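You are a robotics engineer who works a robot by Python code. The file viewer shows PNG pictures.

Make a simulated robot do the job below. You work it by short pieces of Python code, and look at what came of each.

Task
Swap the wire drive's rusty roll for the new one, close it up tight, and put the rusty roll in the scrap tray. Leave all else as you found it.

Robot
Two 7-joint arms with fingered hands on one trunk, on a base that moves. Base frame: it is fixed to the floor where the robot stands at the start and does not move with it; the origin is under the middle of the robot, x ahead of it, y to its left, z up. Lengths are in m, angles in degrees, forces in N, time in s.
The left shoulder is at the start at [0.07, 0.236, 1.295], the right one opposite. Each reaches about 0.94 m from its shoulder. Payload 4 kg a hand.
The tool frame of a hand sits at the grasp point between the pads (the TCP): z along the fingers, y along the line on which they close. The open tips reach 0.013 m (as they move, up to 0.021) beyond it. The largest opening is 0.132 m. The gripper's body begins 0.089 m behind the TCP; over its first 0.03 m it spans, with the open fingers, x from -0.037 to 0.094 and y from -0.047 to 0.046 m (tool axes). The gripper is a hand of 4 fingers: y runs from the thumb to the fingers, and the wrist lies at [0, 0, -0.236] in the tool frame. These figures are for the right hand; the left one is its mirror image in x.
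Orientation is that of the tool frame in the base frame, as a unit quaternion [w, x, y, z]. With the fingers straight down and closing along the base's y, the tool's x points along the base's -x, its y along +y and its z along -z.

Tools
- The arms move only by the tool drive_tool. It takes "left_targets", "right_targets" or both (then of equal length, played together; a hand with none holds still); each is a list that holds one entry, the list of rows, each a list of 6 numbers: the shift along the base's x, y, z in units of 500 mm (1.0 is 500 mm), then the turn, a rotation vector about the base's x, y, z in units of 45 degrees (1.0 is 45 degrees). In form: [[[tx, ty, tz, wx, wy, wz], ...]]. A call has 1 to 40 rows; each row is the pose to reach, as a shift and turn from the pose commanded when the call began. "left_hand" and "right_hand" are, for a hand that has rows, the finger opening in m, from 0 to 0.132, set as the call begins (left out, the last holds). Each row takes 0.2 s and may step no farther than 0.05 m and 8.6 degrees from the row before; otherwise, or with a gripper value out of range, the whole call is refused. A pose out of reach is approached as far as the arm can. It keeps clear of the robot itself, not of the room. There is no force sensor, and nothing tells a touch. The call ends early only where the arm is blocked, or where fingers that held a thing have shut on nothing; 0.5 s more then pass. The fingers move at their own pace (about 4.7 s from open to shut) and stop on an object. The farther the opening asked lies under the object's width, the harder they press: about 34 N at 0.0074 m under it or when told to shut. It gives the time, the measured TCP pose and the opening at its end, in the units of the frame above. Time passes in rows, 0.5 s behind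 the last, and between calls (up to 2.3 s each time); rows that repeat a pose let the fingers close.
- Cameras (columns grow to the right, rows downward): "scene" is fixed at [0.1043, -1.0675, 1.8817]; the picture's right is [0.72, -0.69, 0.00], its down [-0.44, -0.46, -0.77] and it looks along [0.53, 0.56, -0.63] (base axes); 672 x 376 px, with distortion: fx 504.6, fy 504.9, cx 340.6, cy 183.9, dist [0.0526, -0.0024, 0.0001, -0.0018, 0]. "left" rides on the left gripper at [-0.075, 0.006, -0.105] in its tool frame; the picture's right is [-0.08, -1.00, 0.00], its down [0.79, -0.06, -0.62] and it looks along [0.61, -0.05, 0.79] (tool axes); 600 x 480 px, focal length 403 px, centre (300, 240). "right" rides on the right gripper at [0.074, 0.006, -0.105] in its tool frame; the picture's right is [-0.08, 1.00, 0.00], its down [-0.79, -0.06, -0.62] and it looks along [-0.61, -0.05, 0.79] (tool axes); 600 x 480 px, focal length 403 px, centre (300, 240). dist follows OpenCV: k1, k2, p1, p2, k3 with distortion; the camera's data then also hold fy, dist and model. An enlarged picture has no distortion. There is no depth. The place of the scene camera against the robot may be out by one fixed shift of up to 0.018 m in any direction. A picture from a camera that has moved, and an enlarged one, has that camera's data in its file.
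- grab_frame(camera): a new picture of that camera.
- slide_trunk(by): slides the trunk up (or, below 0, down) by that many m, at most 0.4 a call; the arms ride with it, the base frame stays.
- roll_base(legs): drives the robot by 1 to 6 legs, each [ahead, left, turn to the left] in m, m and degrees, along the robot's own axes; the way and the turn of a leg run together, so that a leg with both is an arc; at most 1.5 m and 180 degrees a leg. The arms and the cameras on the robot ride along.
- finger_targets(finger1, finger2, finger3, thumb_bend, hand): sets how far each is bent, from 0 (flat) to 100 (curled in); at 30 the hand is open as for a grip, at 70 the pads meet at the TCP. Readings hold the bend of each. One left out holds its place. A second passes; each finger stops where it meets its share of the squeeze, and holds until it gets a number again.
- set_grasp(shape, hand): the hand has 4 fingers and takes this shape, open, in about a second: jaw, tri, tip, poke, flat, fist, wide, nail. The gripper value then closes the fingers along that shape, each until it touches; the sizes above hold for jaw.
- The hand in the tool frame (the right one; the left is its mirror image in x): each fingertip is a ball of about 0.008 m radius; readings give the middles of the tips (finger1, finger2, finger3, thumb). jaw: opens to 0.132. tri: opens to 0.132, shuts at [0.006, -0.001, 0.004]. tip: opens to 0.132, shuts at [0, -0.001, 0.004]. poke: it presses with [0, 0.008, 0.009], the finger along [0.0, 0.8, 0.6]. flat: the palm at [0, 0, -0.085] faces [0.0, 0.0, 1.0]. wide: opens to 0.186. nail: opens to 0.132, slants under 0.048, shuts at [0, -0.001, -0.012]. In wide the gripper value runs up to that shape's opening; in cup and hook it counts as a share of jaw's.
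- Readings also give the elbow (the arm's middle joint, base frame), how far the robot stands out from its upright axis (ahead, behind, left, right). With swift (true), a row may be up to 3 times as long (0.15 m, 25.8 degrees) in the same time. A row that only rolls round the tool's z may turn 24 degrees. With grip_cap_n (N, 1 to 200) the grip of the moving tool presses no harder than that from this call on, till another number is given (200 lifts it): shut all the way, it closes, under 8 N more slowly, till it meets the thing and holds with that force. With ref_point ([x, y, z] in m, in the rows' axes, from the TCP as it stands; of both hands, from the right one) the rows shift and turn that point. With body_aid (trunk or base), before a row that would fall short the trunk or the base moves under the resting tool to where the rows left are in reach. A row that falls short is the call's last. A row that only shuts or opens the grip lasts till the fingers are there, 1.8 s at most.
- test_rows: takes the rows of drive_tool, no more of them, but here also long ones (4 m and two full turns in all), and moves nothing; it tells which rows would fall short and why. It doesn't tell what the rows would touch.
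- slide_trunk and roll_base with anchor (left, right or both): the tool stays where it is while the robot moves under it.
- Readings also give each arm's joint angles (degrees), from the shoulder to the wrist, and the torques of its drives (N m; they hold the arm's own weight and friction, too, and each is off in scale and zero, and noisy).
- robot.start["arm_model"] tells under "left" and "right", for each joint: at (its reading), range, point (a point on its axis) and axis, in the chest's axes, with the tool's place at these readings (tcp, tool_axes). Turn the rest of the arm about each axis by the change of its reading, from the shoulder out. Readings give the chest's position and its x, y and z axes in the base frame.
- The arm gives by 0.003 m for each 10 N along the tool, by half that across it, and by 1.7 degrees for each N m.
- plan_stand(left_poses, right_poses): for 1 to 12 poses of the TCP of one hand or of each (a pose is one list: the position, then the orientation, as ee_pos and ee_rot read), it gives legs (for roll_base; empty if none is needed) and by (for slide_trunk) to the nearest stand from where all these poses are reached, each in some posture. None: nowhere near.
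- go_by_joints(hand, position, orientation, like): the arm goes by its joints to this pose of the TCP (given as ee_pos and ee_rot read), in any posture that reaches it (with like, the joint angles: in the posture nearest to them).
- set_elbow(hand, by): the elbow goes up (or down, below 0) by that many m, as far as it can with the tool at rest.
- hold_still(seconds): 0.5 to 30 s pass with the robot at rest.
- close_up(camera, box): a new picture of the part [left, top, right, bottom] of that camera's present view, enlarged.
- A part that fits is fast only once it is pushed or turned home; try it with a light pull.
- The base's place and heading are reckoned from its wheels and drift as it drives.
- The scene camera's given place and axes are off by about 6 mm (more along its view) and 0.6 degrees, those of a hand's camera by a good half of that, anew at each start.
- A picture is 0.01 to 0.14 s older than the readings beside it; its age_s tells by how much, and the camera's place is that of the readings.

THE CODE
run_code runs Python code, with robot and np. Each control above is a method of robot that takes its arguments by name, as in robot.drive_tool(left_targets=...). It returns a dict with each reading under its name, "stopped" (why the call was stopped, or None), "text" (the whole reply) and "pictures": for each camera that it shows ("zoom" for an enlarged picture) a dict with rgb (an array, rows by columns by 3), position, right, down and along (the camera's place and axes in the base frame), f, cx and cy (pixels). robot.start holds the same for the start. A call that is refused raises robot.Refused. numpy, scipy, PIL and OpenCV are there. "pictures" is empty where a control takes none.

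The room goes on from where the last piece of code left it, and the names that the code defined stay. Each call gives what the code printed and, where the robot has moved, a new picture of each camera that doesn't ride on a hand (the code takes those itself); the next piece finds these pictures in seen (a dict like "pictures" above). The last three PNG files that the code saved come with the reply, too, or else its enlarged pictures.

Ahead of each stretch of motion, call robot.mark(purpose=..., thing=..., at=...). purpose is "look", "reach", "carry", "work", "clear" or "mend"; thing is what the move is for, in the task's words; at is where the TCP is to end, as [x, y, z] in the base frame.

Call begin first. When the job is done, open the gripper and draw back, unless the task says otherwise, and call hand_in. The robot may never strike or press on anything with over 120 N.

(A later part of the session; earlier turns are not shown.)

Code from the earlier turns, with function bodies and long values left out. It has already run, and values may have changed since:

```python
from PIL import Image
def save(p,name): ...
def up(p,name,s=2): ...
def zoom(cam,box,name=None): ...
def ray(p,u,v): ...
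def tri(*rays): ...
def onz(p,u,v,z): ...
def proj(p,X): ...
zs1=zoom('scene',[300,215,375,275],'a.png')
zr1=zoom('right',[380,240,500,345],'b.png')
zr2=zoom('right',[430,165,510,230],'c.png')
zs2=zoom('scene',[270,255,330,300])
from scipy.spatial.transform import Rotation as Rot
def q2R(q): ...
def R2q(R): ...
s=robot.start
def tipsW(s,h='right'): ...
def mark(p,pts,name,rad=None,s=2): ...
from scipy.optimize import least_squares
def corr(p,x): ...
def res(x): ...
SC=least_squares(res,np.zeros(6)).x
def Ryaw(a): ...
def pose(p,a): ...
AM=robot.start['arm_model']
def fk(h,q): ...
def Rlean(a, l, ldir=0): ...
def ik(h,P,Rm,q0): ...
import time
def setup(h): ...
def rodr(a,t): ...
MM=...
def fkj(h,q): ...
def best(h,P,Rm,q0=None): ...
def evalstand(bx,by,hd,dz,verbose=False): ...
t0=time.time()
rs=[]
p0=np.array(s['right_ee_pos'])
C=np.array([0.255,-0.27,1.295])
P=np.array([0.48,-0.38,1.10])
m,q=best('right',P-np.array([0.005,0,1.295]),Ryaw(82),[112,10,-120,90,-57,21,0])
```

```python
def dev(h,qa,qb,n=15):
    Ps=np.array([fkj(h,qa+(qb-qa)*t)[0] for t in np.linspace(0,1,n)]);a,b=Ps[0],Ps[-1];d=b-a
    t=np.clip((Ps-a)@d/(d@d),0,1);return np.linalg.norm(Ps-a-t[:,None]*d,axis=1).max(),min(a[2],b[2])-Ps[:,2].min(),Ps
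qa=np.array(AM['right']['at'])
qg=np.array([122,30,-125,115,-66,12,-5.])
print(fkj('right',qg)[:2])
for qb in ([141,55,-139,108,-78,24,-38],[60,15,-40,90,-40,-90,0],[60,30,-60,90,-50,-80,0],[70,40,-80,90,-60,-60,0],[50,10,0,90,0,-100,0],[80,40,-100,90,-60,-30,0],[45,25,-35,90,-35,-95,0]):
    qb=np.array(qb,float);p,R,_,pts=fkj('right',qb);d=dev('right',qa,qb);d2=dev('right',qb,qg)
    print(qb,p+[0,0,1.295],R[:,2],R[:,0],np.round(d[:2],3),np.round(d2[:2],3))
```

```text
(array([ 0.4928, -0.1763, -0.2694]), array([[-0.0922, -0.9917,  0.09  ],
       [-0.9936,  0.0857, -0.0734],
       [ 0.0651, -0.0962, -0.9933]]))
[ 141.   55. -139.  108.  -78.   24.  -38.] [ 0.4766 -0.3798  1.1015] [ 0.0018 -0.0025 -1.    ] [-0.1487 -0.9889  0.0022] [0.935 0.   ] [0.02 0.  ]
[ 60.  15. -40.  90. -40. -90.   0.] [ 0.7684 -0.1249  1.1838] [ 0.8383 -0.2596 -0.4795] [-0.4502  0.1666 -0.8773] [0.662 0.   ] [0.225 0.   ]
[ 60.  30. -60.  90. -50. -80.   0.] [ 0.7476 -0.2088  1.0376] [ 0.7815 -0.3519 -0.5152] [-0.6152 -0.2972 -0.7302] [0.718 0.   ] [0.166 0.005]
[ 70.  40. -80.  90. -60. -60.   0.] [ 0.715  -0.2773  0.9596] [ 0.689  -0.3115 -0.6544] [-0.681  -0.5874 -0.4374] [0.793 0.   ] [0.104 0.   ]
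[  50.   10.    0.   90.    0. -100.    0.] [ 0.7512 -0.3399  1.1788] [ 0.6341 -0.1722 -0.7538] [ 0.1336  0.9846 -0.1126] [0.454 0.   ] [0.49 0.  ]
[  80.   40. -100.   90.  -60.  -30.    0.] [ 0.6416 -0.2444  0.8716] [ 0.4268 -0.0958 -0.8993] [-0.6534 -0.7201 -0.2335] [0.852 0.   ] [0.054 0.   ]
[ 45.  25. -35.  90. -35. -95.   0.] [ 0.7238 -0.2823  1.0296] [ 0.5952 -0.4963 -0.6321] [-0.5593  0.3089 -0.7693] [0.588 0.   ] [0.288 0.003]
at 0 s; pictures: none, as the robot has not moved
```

```python
MM['right'][5][1,0]=-15
def evalstand(bx,by,hd,dz,verbose=False):
    Rb=Rot.from_euler('z',hd,degrees=True).as_matrix();C=np.array([bx,by,1.295+dz]);out=[]
    for h,p,Rm in [('right',(0.708,-0.356,0.94),Ryaw(0)),('right',(0.708,-0.356,1.03),Ryaw(0)),('right',(0.613,-0.34,0.872),Ryaw(-8)),('right',(0.613,-0.34,0.99),Ryaw(-8)),('right',(0.68,-0.56,0.87),Ryaw(-8)),('right',(0.945,-0.62,0.88),Rlean(-8,20,-20))]:
        m,q=best(h,Rb.T@(np.array(p)-C),Rb.T@Rm);out.append(m)
        if verbose:print(h,p,q.round(0))
    return np.array(out)
rs=[]
for sx in (0.25,0.3,0.35,0.4):
  for sy in (-0.25,-0.33,-0.41,-0.49):
    for hd in (10,20,30,40,50,60):
      for dz in (-0.1,0.0,0.1):
        b=np.array([sx,sy,0])-Rot.from_euler('z',hd,degrees=True).apply([0.07,-0.236,0])
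        o=evalstand(b[0],b[1],hd,dz);rs.append((round(o.min(),1),sx,sy,b[:2].round(3),hd,dz,o.round(0)))
rs.sort(key=lambda r:-r[0])
for hd in (10,20,30,40,50,60):
    for r in [r for r in rs if r[4]==hd][:4]:print(r)
```

```text
(np.float64(2.7), 0.4, -0.25, array([ 0.29, -0.03]), 10, 0.1, array([ 8.,  9.,  6.,  3., 23., 17.]))
(np.float64(2.6), 0.35, -0.25, array([ 0.24, -0.03]), 10, 0.0, array([ 8.,  8.,  7.,  3., 26., 15.]))
(np.float64(-1.6), 0.35, -0.25, array([ 0.24, -0.03]), 10, -0.1, array([ 8.,  6.,  4., -2., 30., 27.]))
(np.float64(-3.1), 0.3, -0.25, array([ 0.19, -0.03]), 10, -0.1, array([ 8.,  8.,  7.,  5., 29., -3.]))
(np.float64(3.4), 0.3, -0.33, array([ 0.154, -0.132]), 20, 0.0, array([ 7.,  7.,  3.,  4., 26., 12.]))
(np.float64(2.8), 0.35, -0.25, array([ 0.204, -0.052]), 20, 0.0, array([15., 15., 12.,  3., 28., 15.]))
(np.float64(2.8), 0.4, -0.25, array([ 0.254, -0.052]), 20, 0.1, array([14., 15., 10.,  3., 22., 17.]))
(np.float64(2.5), 0.3, -0.33, array([ 0.154, -0.132]), 20, -0.1, array([ 7.,  6.,  4.,  3., 29., 25.]))
(np.float64(9.0), 0.3, -0.33, array([ 0.121, -0.161]), 30, 0.0, array([14., 14., 10.,  9., 27., 12.]))
(np.float64(6.6), 0.35, -0.33, array([ 0.171, -0.161]), 30, 0.1, array([12., 13.,  7.,  8., 22., 17.]))
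(np.float64(6.5), 0.3, -0.33, array([ 0.121, -0.161]), 30, -0.1, array([14., 12., 10.,  7., 34., 26.]))
(np.float64(3.0), 0.35, -0.25, array([ 0.171, -0.081]), 30, 0.0, array([22., 19., 12.,  3., 29., 15.]))
(np.float64(9.1), 0.3, -0.33, array([ 0.095, -0.194]), 40, 0.0, array([21., 21., 16.,  9., 29., 12.]))
(np.float64(9.0), 0.25, -0.41, array([ 0.045, -0.274]), 40, -0.1, array([16., 15., 10.,  9., 33., 16.]))
(np.float64(7.8), 0.35, -0.33, array([ 0.145, -0.194]), 40, 0.1, array([19., 20., 12.,  8., 21., 17.]))
(np.float64(7.3), 0.3, -0.41, array([ 0.095, -0.274]), 40, 0.0, array([14., 13.,  7.,  8., 27., 29.]))
(np.float64(14.2), 0.25, -0.41, array([ 0.024, -0.312]), 50, -0.1, array([23., 21., 17., 14., 38., 18.]))
(np.float64(11.0), 0.3, -0.25, array([ 0.074, -0.152]), 50, -0.1, array([30., 27., 13., 11., 36., 14.]))
(np.float64(10.4), 0.3, -0.41, array([ 0.074, -0.312]), 50, 0.0, array([21., 20., 14., 10., 29., 29.]))
(np.float64(9.6), 0.3, -0.33, array([ 0.074, -0.232]), 50, 0.0, array([29., 26., 18., 10., 32., 12.]))
(np.float64(16.4), 0.25, -0.41, array([ 0.011, -0.353]), 60, -0.1, array([30., 25., 21., 16., 39., 21.]))
(np.float64(14.9), 0.25, -0.49, array([ 0.011, -0.433]), 60, -0.1, array([24., 22., 17., 15., 34., 29.]))
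(np.float64(12.9), 0.25, -0.49, array([ 0.011, -0.433]), 60, 0.0, array([25., 24., 16., 17., 28., 13.]))
(np.float64(12.6), 0.3, -0.49, array([ 0.061, -0.433]), 60, 0.0, array([21., 20., 13., 13., 29., 32.]))
at 0 s; pictures: none, as the robot has not moved
```

```python
print(evalstand(0.055,-0.33,50,0,True))
d=np.array([0.055+0.003,-0.33+0.004,0]);th=np.radians(50)
v=Rot.from_euler('z',-th/2).apply(d)/(np.sin(th/2)/(th/2));print(v)
robot.mark(purpose="reach",thing="wire drive's knob",at=[0.726,-0.346,1.18])
S=robot.roll_base(legs=[[float(v[0]),float(v[1]),50]]);print(S['text'])
V=[]
def snap(name=None,s=2):
    r=robot.grab_frame(camera='right');p=r['pictures']['right'];V.append(p)
    if name: up(p,name,s)
    return p
p=snap('a.png');print({k:v for k,v in p.items() if k!='rgb'})
```

```text
right (0.708, -0.356, 0.94) [115.   5. 125. 108.  48.  14. 120.]
right (0.708, -0.356, 1.03) [132.   5. 125. 112.  40.  27. 115.]
right (0.613, -0.34, 0.872) [109.  -2. 133. 121.  44.  -3. 128.]
right (0.613, -0.34, 0.99) [134.  -1. 133. 129.  34.  14. 121.]
right (0.68, -0.56, 0.87) [105.  31. 119. 105.  52.   4. 104.]
right (0.945, -0.62, 0.88) [ 84.  45. 115.  48.  53.   1. 141.]
[20.1401 19.667  12.9541 13.5242 28.3158 22.9971]
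[-0.088  -0.3304  0.    ]
time: 2.8
left_ee_pos: [0.4577, 0.0699, 1.1327]
left_ee_rot: [-0.001, -0.423, 0.906, 0.0]
left_finger_gap: 0.1317
left_shape: jaw
left_bend: [30.0, 30.0, 30.0, 30.0]
left_fingertips: [[-0.0235, 0.0744, 0.0043], [0.0001, 0.0739, 0.0042], [0.0225, 0.0739, 0.0046], [0.0003, -0.0753, 0.0046]]
left_joint angles: [125.3, -6.1, -118.5, 73.0, -69.6, 42.6, -102.1]
left_joint torques: [15.96, 6.34, 7.26, -7.0, -0.17, -0.01, 0.29]
left_elbow: [0.1543, 0.0651, 1.4793]
right_ee_pos: [0.7284, -0.3399, 1.181]
right_ee_rot: [-0.001, -0.424, 0.906, 0.0]
right_finger_gap: 0.1318
right_shape: jaw
right_bend: [30.0, 30.0, 30.0, 30.0]
right_fingertips: [[0.0225, 0.0739, 0.0051], [-0.0002, 0.0735, 0.0055], [-0.0229, 0.0743, 0.0049], [0.0, -0.075, 0.0041]]
right_joint angles: [131.3, -4.5, 99.7, 102.0, 74.3, 38.7, 80.6]
right_joint torques: [14.85, -4.25, -6.92, -4.78, -0.13, 0.05, 0.1]
right_elbow: [0.4581, -0.2175, 1.5216]
trunk travel left (down, up): [-0.774, 0.166]
robot x, y, heading: [0.0586, -0.3221, 50.1]
stands out: [0.658, 0.288, 0.298, 0.613]
chest position: [0.0613, -0.3179, 1.2948]
chest axes: [[0.641, 0.7675, -0.0036], [-0.7675, 0.641, 0.0005], [0.0027, 0.0025, 1.0]]
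{'position': array([ 0.6754, -0.3925,  1.2868]), 'right': array([-0.7159,  0.6981,  0.0019]), 'down': array([0.5517, 0.5641, 0.6144]), 'along': array([ 0.4278,  0.4409, -0.789 ]), 'f': 403.0, 'cx': 300.0, 'cy': 240.0, 'age_s': 0.115}
at 3 s; pictures: scene, a.png
```

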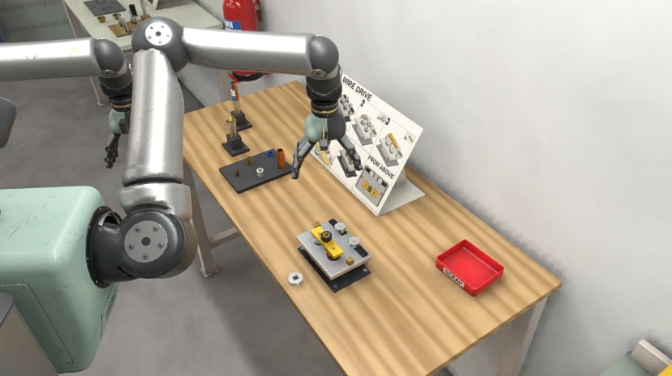

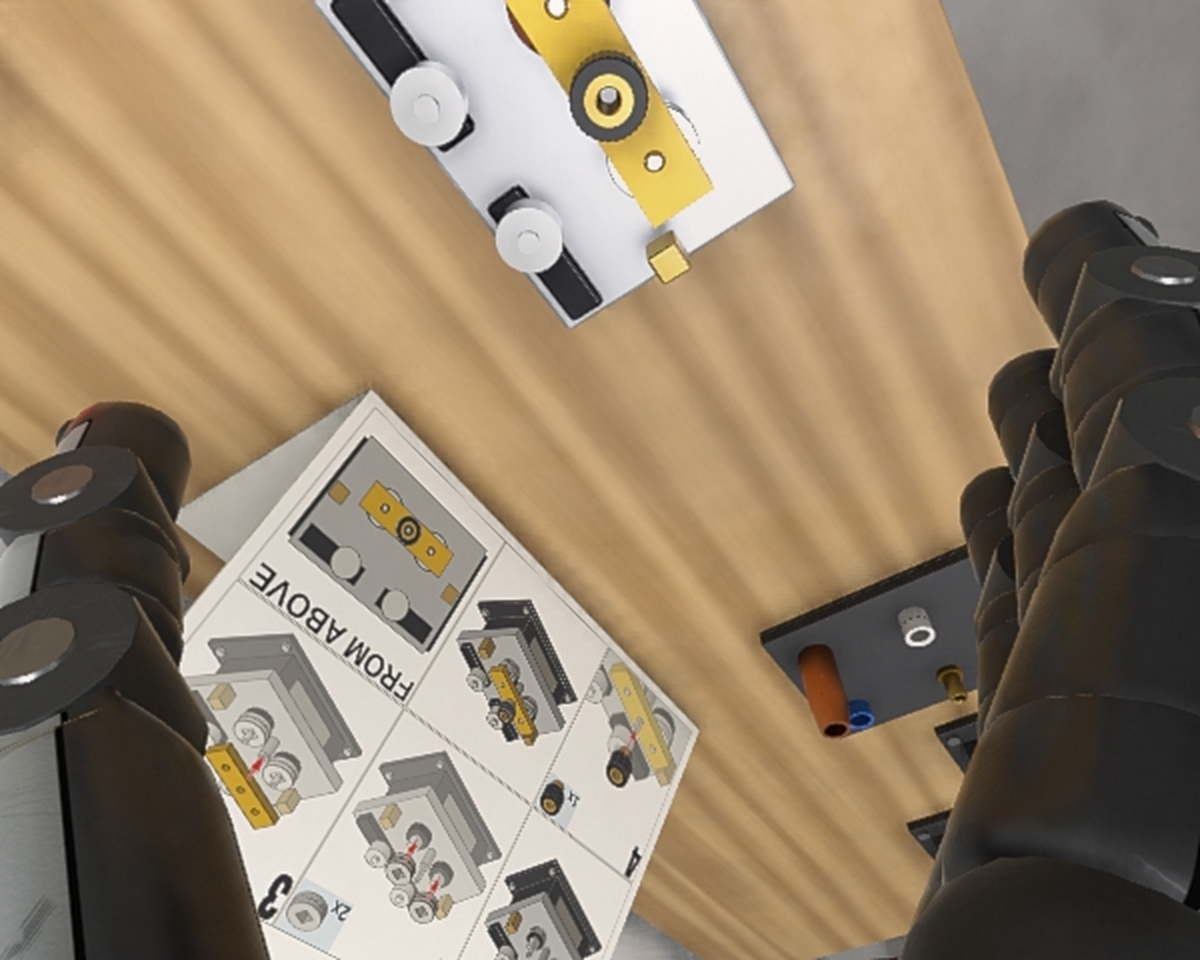

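```python
import cv2
def mosaic(box=(0,0,600,480),k=4,cam='right'):
    # high-resolution picture of the hand camera stitched from enlarged parts
    base=robot.grab_frame(camera=cam);p0=base['pictures'][cam]
    W,H=600//k,480//k;x0,y0,x1,y1=box
    out=np.zeros(((y1-y0)*k,(x1-x0)*k,3),np.uint8);f=403.0*k;cx=(300-x0)*k;cy=(240-y0)*k
    for ty in range(y0,y1,H):
        for tx in range(x0,x1,W):
            z=zoom(cam,[min(tx,600-W),min(ty,480-H),min(tx,600-W)+W,min(ty,480-H)+H]);sc=f/z['f']
            M=np.array([[sc,0,cx-sc*z['cx']+0.5*(sc-1)],[0,sc,cy-sc*z['cy']+0.5*(sc-1)]])
            w=cv2.warpAffine(z['rgb'],M,(out.shape[1],out.shape[0]),borderMode=cv2.BORDER_REPLICATE)
            m=cv2.warpAffine(np.ones(z['rgb'].shape[:2],np.uint8),M,(out.shape[1],out.shape[0]),flags=cv2.INTER_NEAREST)>0
            out[m]=w[m]
    p=dict(p0);p.update(rgb=out,f=f,cx=cx,cy=cy);p['S']={k_:v for k_,v in S.items() if k_ not in('pictures','text')}
    return p
def ortho(p,c,z,half=(0.06,0.06),res=0.0002,ang=0,grid=0.01):
    # top view: picture right = -y', up = +x' (axes turned by ang)
    nx,ny=int(2*half[0]/res),int(2*half[1]/res)
    a=(half[0]-(np.arange(nx)+0.5)*res)[:,None];b=(half[1]-(np.arange(ny)+0.5)*res)[None,:]
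    ca,sa=np.cos(np.radians(ang)),np.sin(np.radians(ang))
    X=np.stack([c[0]+a*ca-b*sa,c[1]+a*sa+b*ca,np.full((nx,ny),z)],-1)
    uv=(proj(p,X)-0.5).astype(np.float32);im=cv2.remap(p['rgb'],uv[...,0],uv[...,1],cv2.INTER_CUBIC)
    if grid:
        for i in np.arange(-int(half[0]/grid),int(half[0]/grid)+1):
            for j in np.arange(-int(half[1]/grid),int(half[1]/grid)+1):
                cv2.drawMarker(im,(int(ny/2+j*grid/res),int(nx/2+i*grid/res)),(255,0,0) if i==0 and j==0 else (0,200,0),cv2.MARKER_CROSS,7 if (i or j) else 13,1)
    return im
def show(ims,name,v=False): Image.fromarray((np.vstack if v else np.hstack)(ims)).save(name)
M0=mosaic()
zref=zoom('scene',[300,215,375,275],'b.png')
print(tri(ray(V[0],304.5,50.5),ray(zr1,429,350)),tri(ray(V[0],304.5,50.5),ray(corr(zs1,SC),265,123)))
print(tri(ray(V[0],213.5,54),ray(zr1,203,419)))
show([ortho(M0,(0.708,-0.356),0.977),ortho(M0,(0.708,-0.356),0.953)],'a.png')
print(robot.grab_frame(camera='right')['text'])
```

```text
(array([ 0.7254, -0.3423,  0.9619]), [0.005320631013009242, 0.005320631013009192]) (array([ 0.726 , -0.3352,  0.9489]), [0.0003560281558052609, 0.00035602815580533477])
(array([ 0.7856, -0.3877,  0.9317]), [0.005744775530273305, 0.005744775530273397])
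taken
at 3 s; pictures: b.png, a.png
```

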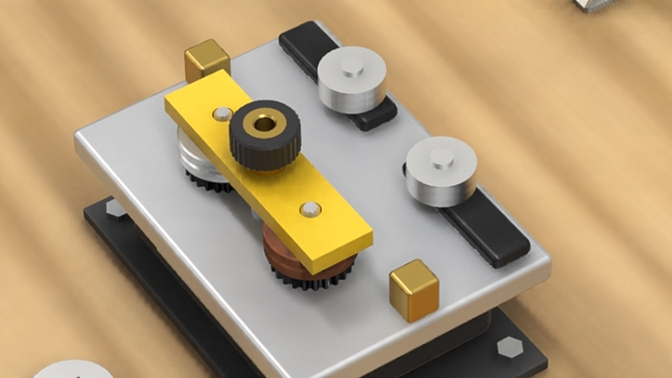

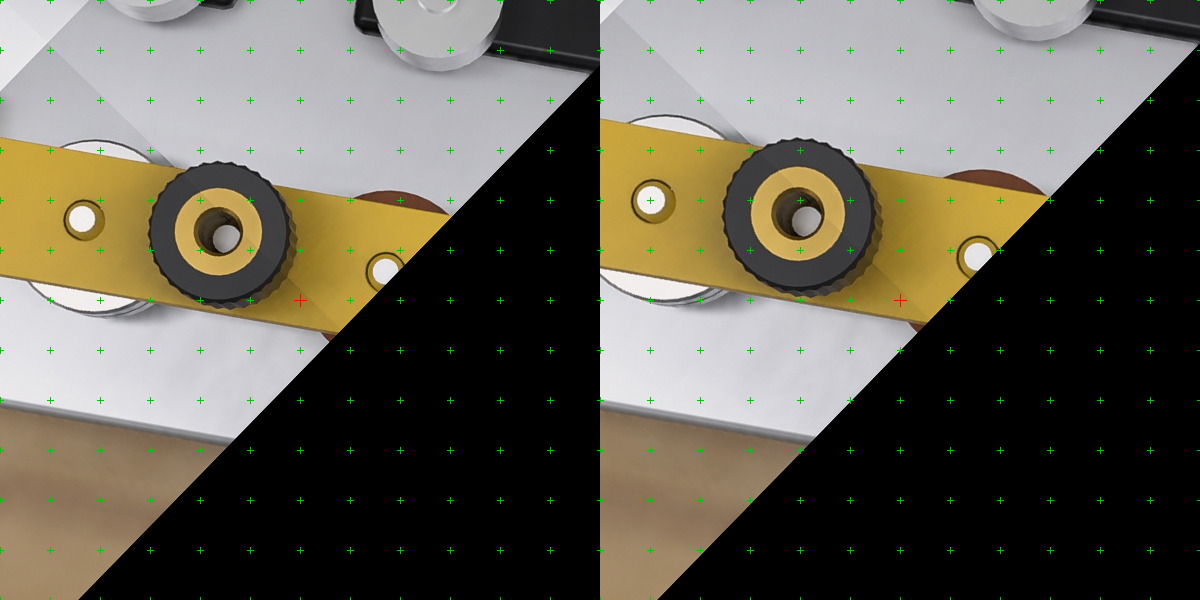

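```python
CP=np.array(S['right_ee_pos'],float);CR=q2R(S['right_ee_rot'])
def yawof(R): return float(np.degrees(np.arctan2(-R[0,1],R[1,1])))
LOG=[]
def brief():
    R=q2R(S['right_ee_rot'])
    print('t',S['time'],'stop',S['stopped'],'| pos',S['right_ee_pos'],'cmd',CP,'yaw %.1f (cmd %.1f)'%(yawof(R),yawof(CR)),'z-axis',R[:,2],'gap',S['right_finger_gap'])
    print('   q',S['right_joint angles'],'tau',S['right_joint torques'],'chest z',S['chest position'][2]);print('   tips',S['right_fingertips'])
def send(rows,P,R,test=False,quiet=False,**kw):
    global S,CP,CR
    rows=[[float(x) for x in r] for r in rows]
    if test: print(robot.test_rows(right_targets=[rows])['text']);return
    S=robot.drive_tool(right_targets=[rows],**kw);CP=np.array(P,float);CR=R
    LOG.append(({k:v for k,v in S.items() if k!='pictures'},CP.copy(),CR.copy()))
    if S['stopped'] or 'short' in S['text']: print(S['text'])
    if not quiet: brief()
def go(P,R=None,via=(),n=None,gap=None,dyaw=None,hold=0,rot=(0,1),**kw):
    # smooth path through the via points (corners rounded); dyaw gives an explicit turn about z
    from scipy.ndimage import gaussian_filter1d
    P=np.array(P,float);pts=np.array([CP]+[np.array(v,float) for v in via]+[P])
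    if dyaw is not None: rv=np.array([0,0,np.radians(dyaw)]);R=Rot.from_rotvec(rv).as_matrix()@CR
    else:
        R=CR if R is None else R;rv=Rot.from_matrix(R@CR.T).as_rotvec()
    L=np.r_[0,np.cumsum(np.linalg.norm(np.diff(pts,axis=0),axis=1)+1e-9)]
    if n is None: n=int(max(2,np.ceil(L[-1]/0.022),np.ceil(np.degrees(np.linalg.norm(rv))/5.3/(rot[1]-rot[0]))))
    u=np.linspace(0,1,401);C=np.stack([np.interp(u*L[-1],L,pts[:,i]) for i in range(3)],1)
    if len(via):
        E=np.vstack([2*C[0]-C[:0:-1],C,2*C[-1]-C[-2::-1]]);C=gaussian_filter1d(E,min(0.012/L[-1],0.08)*400,axis=0)[400:801]
    t=np.arange(1,n+1)/n;e=0.25*t+0.75*(3*t*t-2*t**3);rows=[]
    for a in e:
        p=np.array([np.interp(a,u,C[:,i]) for i in range(3)]);b=np.clip((a-rot[0])/(rot[1]-rot[0]),0,1)
        rows.append(np.r_[(p-CP)/0.5,rv*b/np.radians(45)])
    rows+=[rows[-1]]*hold
    if gap is not None: kw['right_hand']=gap
    send(rows,P,R,**kw)
go([0.724,-0.337,1.06],Ryaw(-30),test=True)
robot.mark(purpose="reach",thing="wire drive's knob",at=[0.724,-0.337,0.965])
S=robot.set_grasp(shape='tip',hand='right')
go([0.724,-0.337,1.06],Ryaw(-30),gap=0.06)
M1=mosaic();Image.fromarray(M1['rgb']).resize((1200,960),Image.LANCZOS).save('a.png')
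```

```text
every row is in reach
right fingertips at the last pose, as now bent (base frame): [[0.74, -0.262, 1.056], [0.76, -0.274, 1.056], [0.78, -0.285, 1.056], [0.685, -0.403, 1.057]]
t 8.1 stop None | pos [0.7221, -0.3389, 1.0616] cmd [ 0.724 -0.337  1.06 ] yaw -30.3 (cmd -30.0) z-axis [ 0.  0. -1.] gap 0.0609
   q [129.6, -0.6, 116.3, 110.4, 52.4, 28.5, 150.1] tau [16.11, -4.97, -5.6, -3.98, 0.08, 0.18, 0.14] chest z 1.2951
   tips [[0.0233, 0.1035, -0.0126], [-0.0003, 0.0377, 0.0053], [-0.0234, 0.1032, -0.0117], [0.0001, -0.0401, 0.0047]]
at 8 s; pictures: scene, a.png
```

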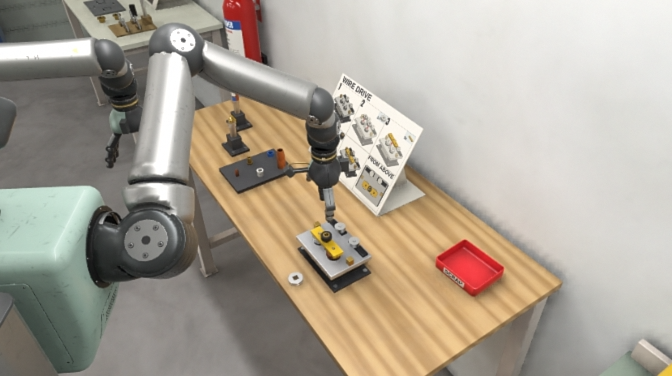

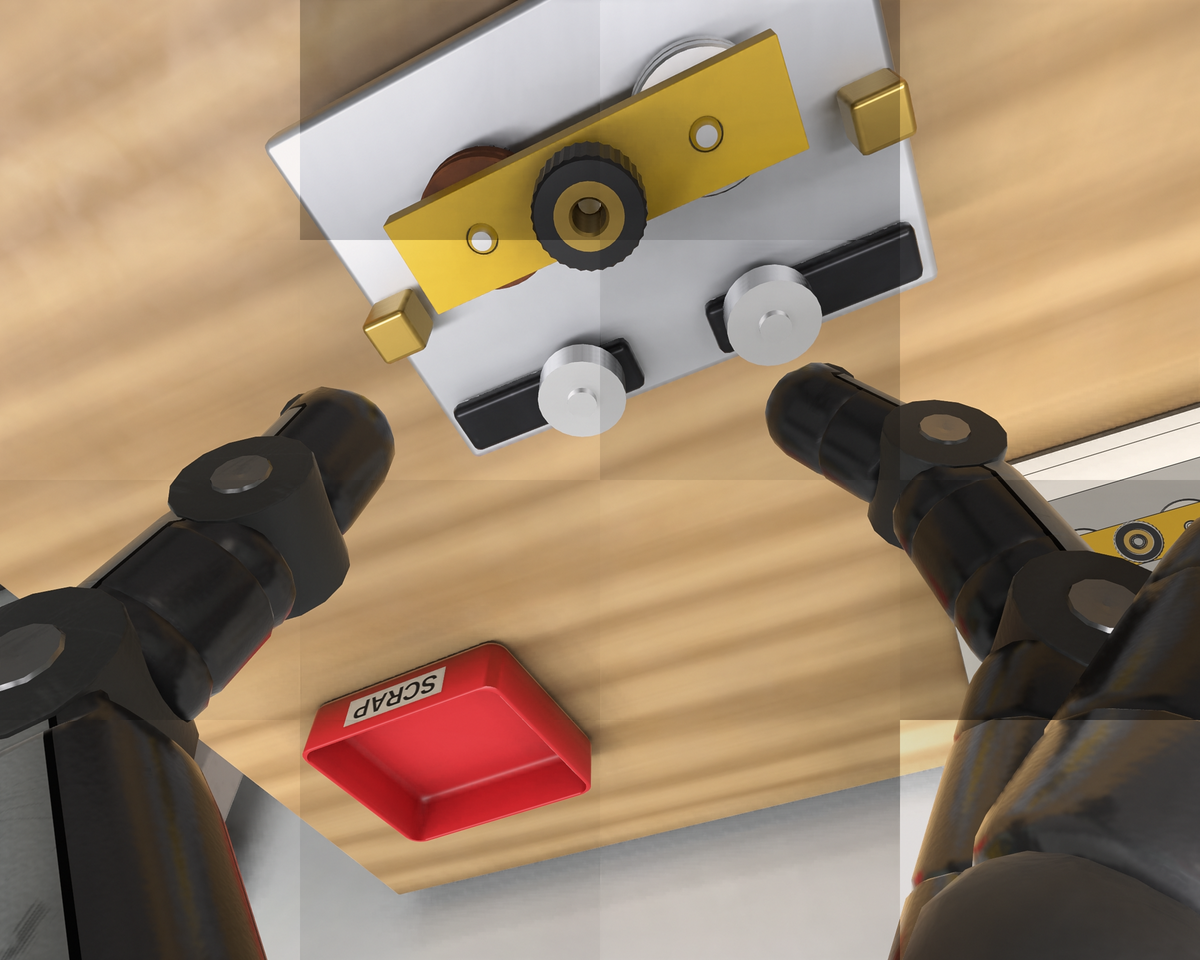

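```python
def camtool(p):
    R=q2R(p['S']['right_ee_rot']);P=np.array(p['S']['right_ee_pos'])
    return R.T@(p['position']-P),R.T@np.array([p['right'],p['down'],p['along']]).T
print(camtool(M0),camtool(M1))
f0={'knob':(609,101),'pinL':(655,162),'pinR':(556,6),'idR':(427,108),'idL':(528,242),'barLn':(714,187),'barLf':(654,227)}
f1={'knob':(589,216),'pinL':(707,135),'pinR':(481,240),'idR':(582,402),'idL':(776,325),'barLn':(775,35),'barLf':(808,148)}
for k in f0: print(k,*tri(ray(M0,*(2*np.array(f0[k]))),ray(M1,*(2*np.array(f1[k])))))
mark(M1,tipsW(S),'a.png',0.008,s=1);Image.open('a.png').crop((400,600,2000,1300)).save('a.png')
z=zoom('scene',[285,180,385,275]);mark(corr(z,SC),tipsW(S),'b.png',0.008)
```

```text
(array([ 0.0745,  0.0071, -0.1057]), array([[-0.0774, -0.7855, -0.614 ],
       [ 0.9969, -0.0617, -0.0467],
       [-0.0012, -0.6159,  0.7879]])) (array([ 0.0745,  0.0075, -0.1057]), array([[-0.075 , -0.7869, -0.6126],
       [ 0.9972, -0.0589, -0.0461],
       [ 0.0003, -0.6143,  0.789 ]]))
knob [ 0.7218 -0.3382  0.9639] [0.0017458961413714827, 0.0017458961413719797]
pinL [ 0.7277 -0.3045  0.9427] [0.0016101247106555365, 0.001610124710655447]
pinR [ 0.7159 -0.3719  0.9441] [0.0019634395788161603, 0.0019634395788162545]
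idR [ 0.7811 -0.3831  0.9346] [0.001638417985230087, 0.001638417985229929]
idL [ 0.7947 -0.3157  0.9307] [0.00157161966090066, 0.0015716196609006415]
barLn [ 0.7171 -0.2788  0.9408] [0.0014614738590623703, 0.0014614738590623727]
barLf [ 0.7471 -0.2836  0.9395] [0.0016204556345801755, 0.0016204556345800175]
at 8 s; pictures: a.png, b.png
```

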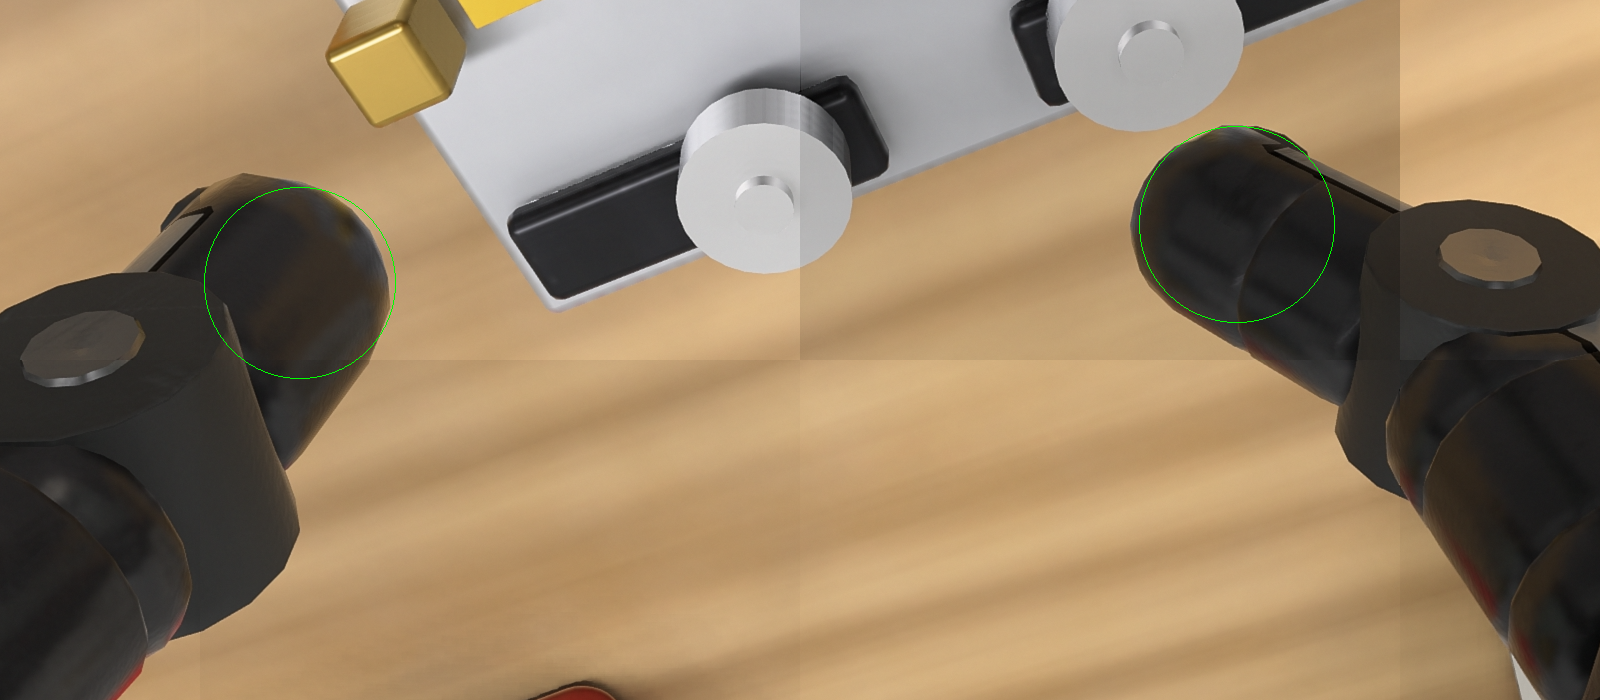

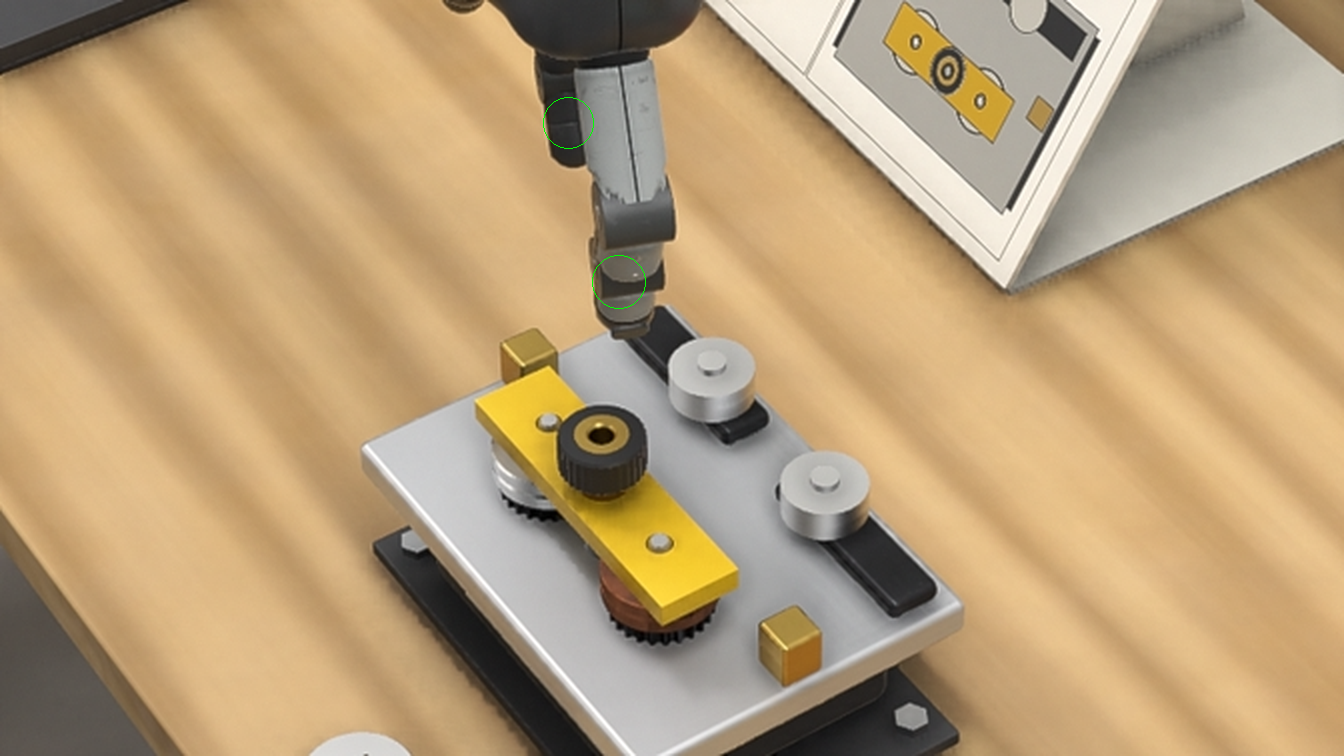

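```python
CT0=np.array([0.0743,0.0068,-0.1053]);CA0=Rot.from_matrix((camtool(M0)[1]+camtool(M1)[1])/2).as_matrix()
# model of the drive in its own axes
PAR=dict(cx=0.722,cy=-0.338,th=-10.,zk=0.964,zp=0.943,a=0.034,zb=0.941,w=0.015,l=0.057,zi=0.933,ix=0.066,iy=0.034,zbr=0.928,bx=0.02,by=0.078,zt=0.85,nx=0.63,ny=-0.32,zn=0.864,zst=0.95)
def model(P):
    R=Rot.from_euler('z',P['th'],degrees=True).as_matrix();c=np.array([P['cx'],P['cy'],0])
    L={'knob':(0,0,P['zk']),'stud':(0,0,P['zst']),'pinL':(0,P['a'],P['zp']),'pinR':(0,-P['a'],P['zp']),'idL':(P['ix'],P['iy'],P['zi']),'idR':(P['ix'],-P['iy'],P['zi']),
       'barLn':(-P['w'],P['l'],P['zb']),'barLf':(P['w'],P['l'],P['zb']),'barRn':(-P['w'],-P['l'],P['zb']),'barRf':(P['w'],-P['l'],P['zb']),'brL':(P['bx'],P['by'],P['zbr']),'brR':(P['bx'],-P['by'],P['zbr'])}
    W={k:c+R@np.array(v) for k,v in L.items()};W['new']=np.array([P['nx'],P['ny'],P['zn']]);return W
f0.update(brL=(672,263));f1.update(barRn=(385,227),barRf=(438,313),brL=(882,121),brR=(394,335))
sc2=lambda d,k:{n:np.array(v,float)*k for n,v in d.items()}
HV=[(M0,sc2(f0,2)),(M1,sc2(f1,2))]
fs={'knob':(265,123),'pinR':(311,208),'pinL':(222,112.5),'idR':(442,156),'idL':(352,65),'barRn':(313,261),'barRf':(373,231),'barLn':(164,97),'barLf':(223,69),'brR':(414,274),'brL':(207,53)}
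SV=[(zs1,fs),(zs2,{'new':(297,189)})]
fr={'knob':(429,350),'pinR':(281,281),'idR':(203,419),'idL':(429,434),'barRn':(206,232),'barRf':(177,309),'brR':(85,287)}
STIP=[(1,z,1,(573/2,141/2)),(1,z,3,(624/2,303/2))]   # view index, scene picture, finger, pixel
HTIP=[(M1,(0,0.0378,0.005),(1634,829)),(M1,(0,-0.0399,0.0042),(682,882))]
def campose(P,R,he):
    A=R@CA0@Rot.from_rotvec(he[3:]).as_matrix();return dict(position=P+R@(CT0+he[:3]),right=A[:,0],down=A[:,1],along=A[:,2])
def vpose(p,d): return np.array(p['S']['right_ee_pos'])+d[:3],Rot.from_rotvec(d[3:]).as_matrix()@q2R(p['S']['right_ee_rot'])
def BA():
    global PAR,HE,SC2,W,DV
    ks=list(PAR);x0=np.r_[[PAR[k] for k in ks],np.zeros(18+6*len(HV))];n=len(ks)
    def f(x,det=False):
        P=dict(zip(ks,x[:n]));W=model(P);he=x[n:n+6];sc=x[n+6:n+12];od=x[n+12:n+18];dv=x[n+18:].reshape(-1,6);r=[];D={}
        for i,(p,ft) in enumerate(HV):
            c={**p,**campose(*vpose(p,dv[i]),he)};e=np.array([(proj(c,W[k])-ft[k])/p['f'] for k in ft]);r+=list(e.ravel()/0.0013);D[i]=dict(zip(ft,np.round(np.linalg.norm(e,axis=1)*806,1).tolist()))
            r+=list(dv[i][:3]/0.0006)+list(dv[i][3:]/0.002)
        for p,ft in SV:
            c=corr(p,sc);r+=list(np.array([proj(c,W[k])-ft[k] for k in ft]).ravel()/1.0)
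        for p,ft in ((zr1,fr),(zr2,{'new':(293,250)})):
            R0=q2R(s['right_ee_rot']);c={**p,**campose(np.array(s['right_ee_pos'])+od[:3],Rot.from_rotvec(od[3:]).as_matrix()@R0,he)}
            r+=list(np.array([proj(c,W[k])-ft[k] for k in ft]).ravel()/1.5)
        r+=list(od/np.array([0.015,0.015,0.001,0.002,0.002,0.02]))
        for i,p,fi,uv in STIP:
            Pp,R=vpose(HV[i][0],dv[i]);e=proj(corr(p,sc),Pp+R@np.array(HV[i][0]['S']['right_fingertips'][fi]))-uv;r+=list(e/p['f']/0.001)
        for p,t,uv in HTIP:
            c={**p,**campose(np.zeros(3),np.eye(3),he)};r+=list((proj(c,t)-uv)/7)
        r+=list(he[:3]/0.0025)+list(he[3:]/0.005)+list(sc[:3]/0.02)+list(sc[3:]/0.015)+list((x[:n]-x0[:n])/1.0*0.1)
        return D if det else np.array(r)
    o=least_squares(f,x0,x_scale='jac');x=o.x;sd=np.sqrt(np.diag(np.linalg.inv(o.jac.T@o.jac)))
    PAR=dict(zip(ks,x[:n]));HE=x[n:n+6];SC2=x[n+6:n+12];DV=x[n+18:].reshape(-1,6);W=model(PAR)
    print(' '.join('%s=%.4f(%.1f)'%(k,PAR[k],1000*sd[i]) for i,k in enumerate(ks) if sd[i]<1));print('HE',HE,sd[n:n+6]);print('SC',SC2,'od',x[n+12:n+18],'chi2',2*o.cost,len(o.fun)-len(x));print(DV*1000)
    print({i:{k:v for k,v in d.items() if v>2.5} for i,d in f(x,True).items()})
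def hc(p):
    d=next((DV[i] for i in range(len(DV)) if HV[i][0] is p),np.zeros(6));return {**p,**campose(*vpose(p,d),HE)}
BA()
```

```text
cx=0.7214(0.7) cy=-0.3380(0.6) th=-9.6652(263.8) zk=0.9621(1.5) zp=0.9410(1.6) a=0.0343(0.3) zb=0.9395(1.6) w=0.0148(0.1) l=0.0581(0.4) zi=0.9328(1.8) ix=0.0662(0.5) iy=0.0342(0.3) zbr=0.9293(1.7) bx=0.0196(0.3) by=0.0799(0.6) nx=0.6199(2.0) ny=-0.3235(1.9) zn=0.8632(3.3)
HE [-0.0009  0.0016  0.0003  0.0058  0.001  -0.0033] [0.0008 0.0006 0.0009 0.0028 0.0033 0.0036]
SC [-0.0001  0.01    0.0149  0.015   0.0045 -0.0005] od [ 0.0023  0.0075 -0.0006 -0.0004  0.0011  0.0062] chi2 41.35874587491089 86
[[-0.2934 -0.2094  0.042  -0.1287  0.527  -1.5363]
 [ 0.2898  0.1884  0.1618 -0.1274 -0.5571  1.5954]]
{0: {}, 1: {}}
at 8 s; pictures: none, as the robot has not moved
```

```python
CP=np.array(S['right_ee_pos'])+[0.0002,0.0003,-0.0002]
go([0.7214,-0.338,0.9605],Ryaw(-42),gap=0.044,n=6)
def look(name='a.png',box=(0,0,600,360)):
    p=mosaic(box);im=Image.fromarray(p['rgb']);im.resize((im.width//2,im.height//2),Image.LANCZOS).save(name);return p
M2=look()
z2=zoom('scene',[295,205,365,268]);mark(corr(z2,SC2),tipsW(S),'b.png',0.008)
```

```text
t 9.7 stop None | pos [0.7213, -0.3376, 0.9597] cmd [ 0.7214 -0.338   0.9605] yaw -42.1 (cmd -42.0) z-axis [-0.0019  0.0007 -1.    ] gap 0.0439
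   q [120.1, 4.8, 125.4, 108.9, 45.5, 17.3, 161.1] tau [16.7, -4.31, -6.58, -2.46, 0.15, 0.14, 0.04] chest z 1.2952
   tips [[0.0233, 0.1035, -0.0126], [-0.001, 0.029, 0.0058], [-0.0234, 0.1032, -0.0117], [-0.0002, -0.0311, 0.0035]]
at 10 s; pictures: scene, a.png, b.png
```

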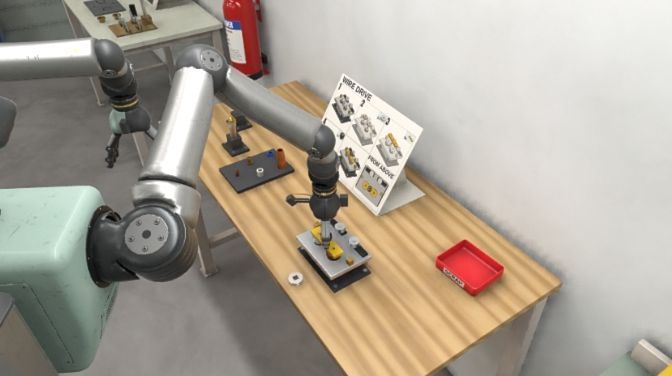

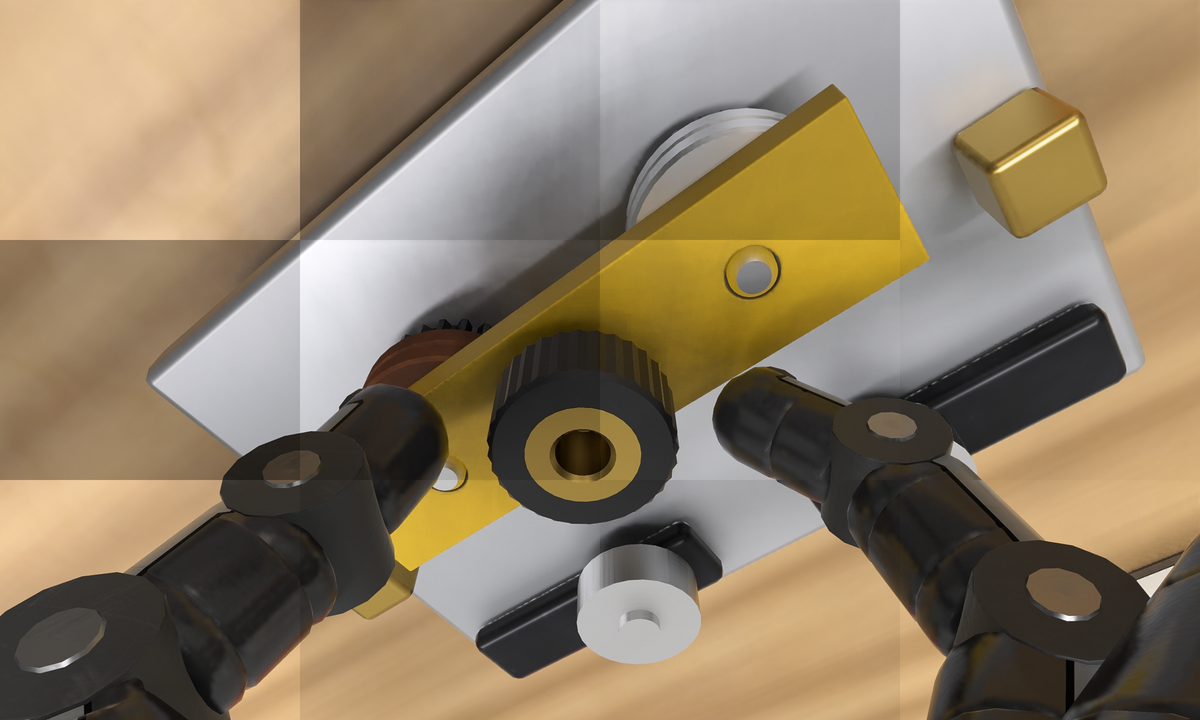

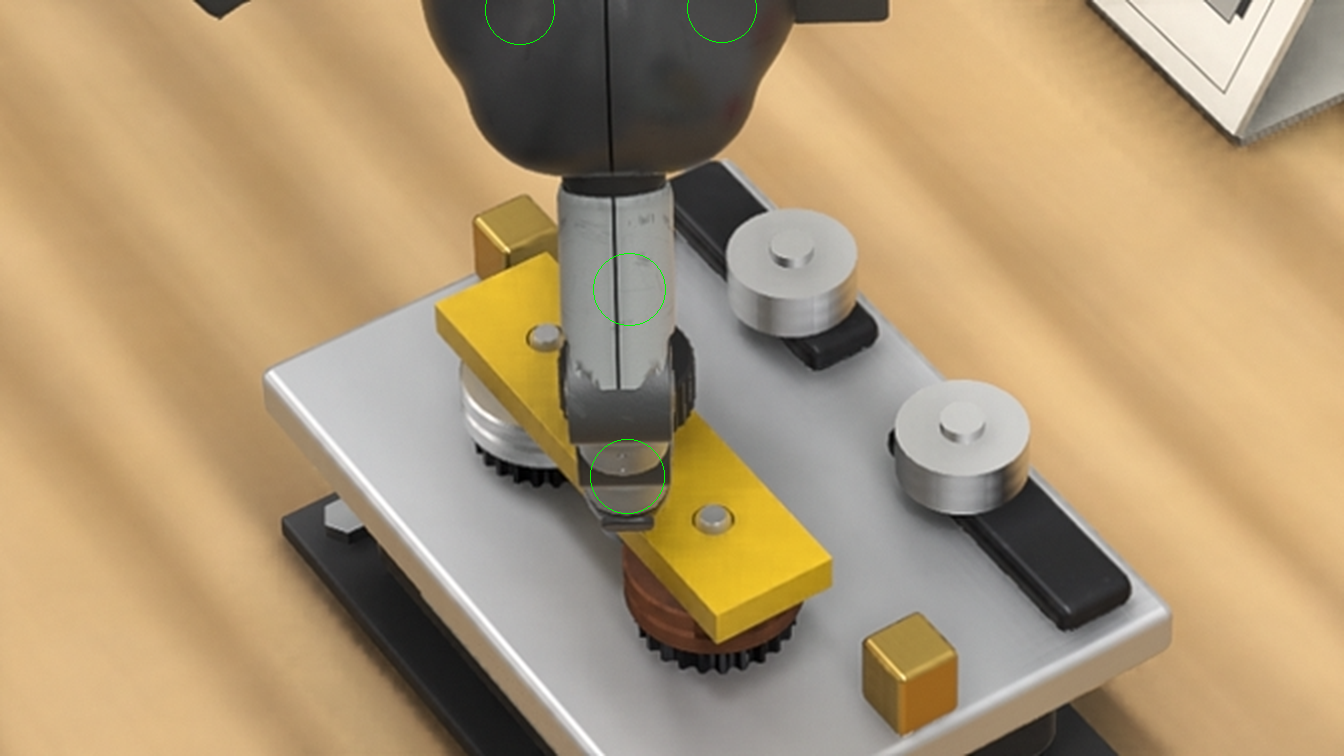

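```python
HV.append((M2,sc2({'knob':(583,455),'pinL':(754,277),'pinR':(445,476),'idR':(640,626),'barLn':(848,98),'barLf':(930,258),'barRf':(412,571),'brL':(1050,176)},2)))
STIP.append((2,z2,3,(626/2,479/2)))
BA()
print(W['knob'],vpose(M2,DV[2])[0]);P_,R_=vpose(M2,DV[2]);print(R_.T@(W['knob']-P_))
```

```text
cx=0.7216(0.5) cy=-0.3377(0.5) th=-9.6010(255.2) zk=0.9622(0.9) zp=0.9412(1.0) a=0.0341(0.2) zb=0.9398(1.0) w=0.0148(0.1) l=0.0581(0.3) zi=0.9322(1.1) ix=0.0662(0.4) iy=0.0341(0.2) zbr=0.9293(1.1) bx=0.0195(0.2) by=0.0801(0.4) nx=0.6188(1.8) ny=-0.3244(1.8) zn=0.8656(2.8)
HE [-0.001   0.0017  0.0007  0.0046  0.0004 -0.0036] [0.0007 0.0006 0.0008 0.0025 0.0031 0.0035]
SC [ 0.0045  0.0096  0.0182  0.0152  0.0092 -0.0002] od [ 0.003   0.0082 -0.0007 -0.0008  0.0023  0.0067] chi2 71.27481573544839 104
[[-0.3835 -0.1386  0.0176  0.118   0.9396 -1.3413]
 [ 0.3528  0.5889  0.4349  0.6821  0.4651  2.5424]
 [ 0.0216 -0.4721 -0.2219 -2.1296 -1.7999 -1.1939]]
{0: {}, 1: {'brL': 2.9}, 2: {'idR': 2.7}}
[ 0.7216 -0.3377  0.9622] [ 0.7213 -0.3381  0.9595]
[ 0.      0.0005 -0.0028]
at 10 s; pictures: none, as the robot has not moved
```

```python
def grip(gap,n=1,**kw): send([np.zeros(6)]*n,CP,CR,right_hand=gap,**kw)
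def twist(deg,dz=0.0,step=16,**kw):
    n=int(np.ceil(abs(deg)/step))+1;w=np.ones(n);w[0]=w[-1]=0.5;e=np.cumsum(w)/w.sum()
    send([[0,0,dz*a/0.5,0,0,deg*a/45] for a in e],CP+[0,0,dz],Rot.from_euler('z',deg,degrees=True).as_matrix()@CR,**kw)
KN=CP.copy()
grip(0.019)
M3=look('c.png')
robot.mark(purpose="work",thing="wire drive's knob",at=list(map(float,CP)))
twist(110,step=12)
M4=look('a.png')
z4=zoom('scene',[295,205,365,268]);mark(corr(z4,SC2),tipsW(S),'b.png',0.008)
```

```text
t 11.5 stop None | pos [0.7217, -0.3377, 0.9592] cmd [ 0.7214 -0.338   0.9605] yaw -42.1 (cmd -42.0) z-axis [-0.003   0.0033 -1.    ] gap 0.0286
   q [120.1, 4.9, 125.4, 108.9, 45.6, 17.1, 161.0] tau [18.13, -5.55, -7.15, -3.61, -0.01, 0.07, -0.03] chest z 1.2947
   tips [[0.0233, 0.0825, 0.0005], [-0.0006, 0.0194, 0.0043], [-0.0233, 0.0834, 0.0014], [-0.0002, -0.0214, 0.0019]]
t 14.3 stop None | pos [0.7219, -0.3377, 0.9597] cmd [ 0.7214 -0.338   0.9605] yaw 67.8 (cmd 68.0) z-axis [-0.0022  0.0033 -1.    ] gap 0.0285
   q [108.5, -0.9, 113.0, 106.7, 63.5, 11.4, 57.6] tau [19.12, -2.73, -8.94, -2.09, 0.02, 0.13, 0.11] chest z 1.2943
   tips [[0.0236, 0.0778, 0.0046], [-0.0006, 0.0194, 0.0043], [-0.0227, 0.0786, 0.0039], [-0.0002, -0.0214, 0.0019]]
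at 14 s; pictures: scene, c.png, a.png, b.png
```

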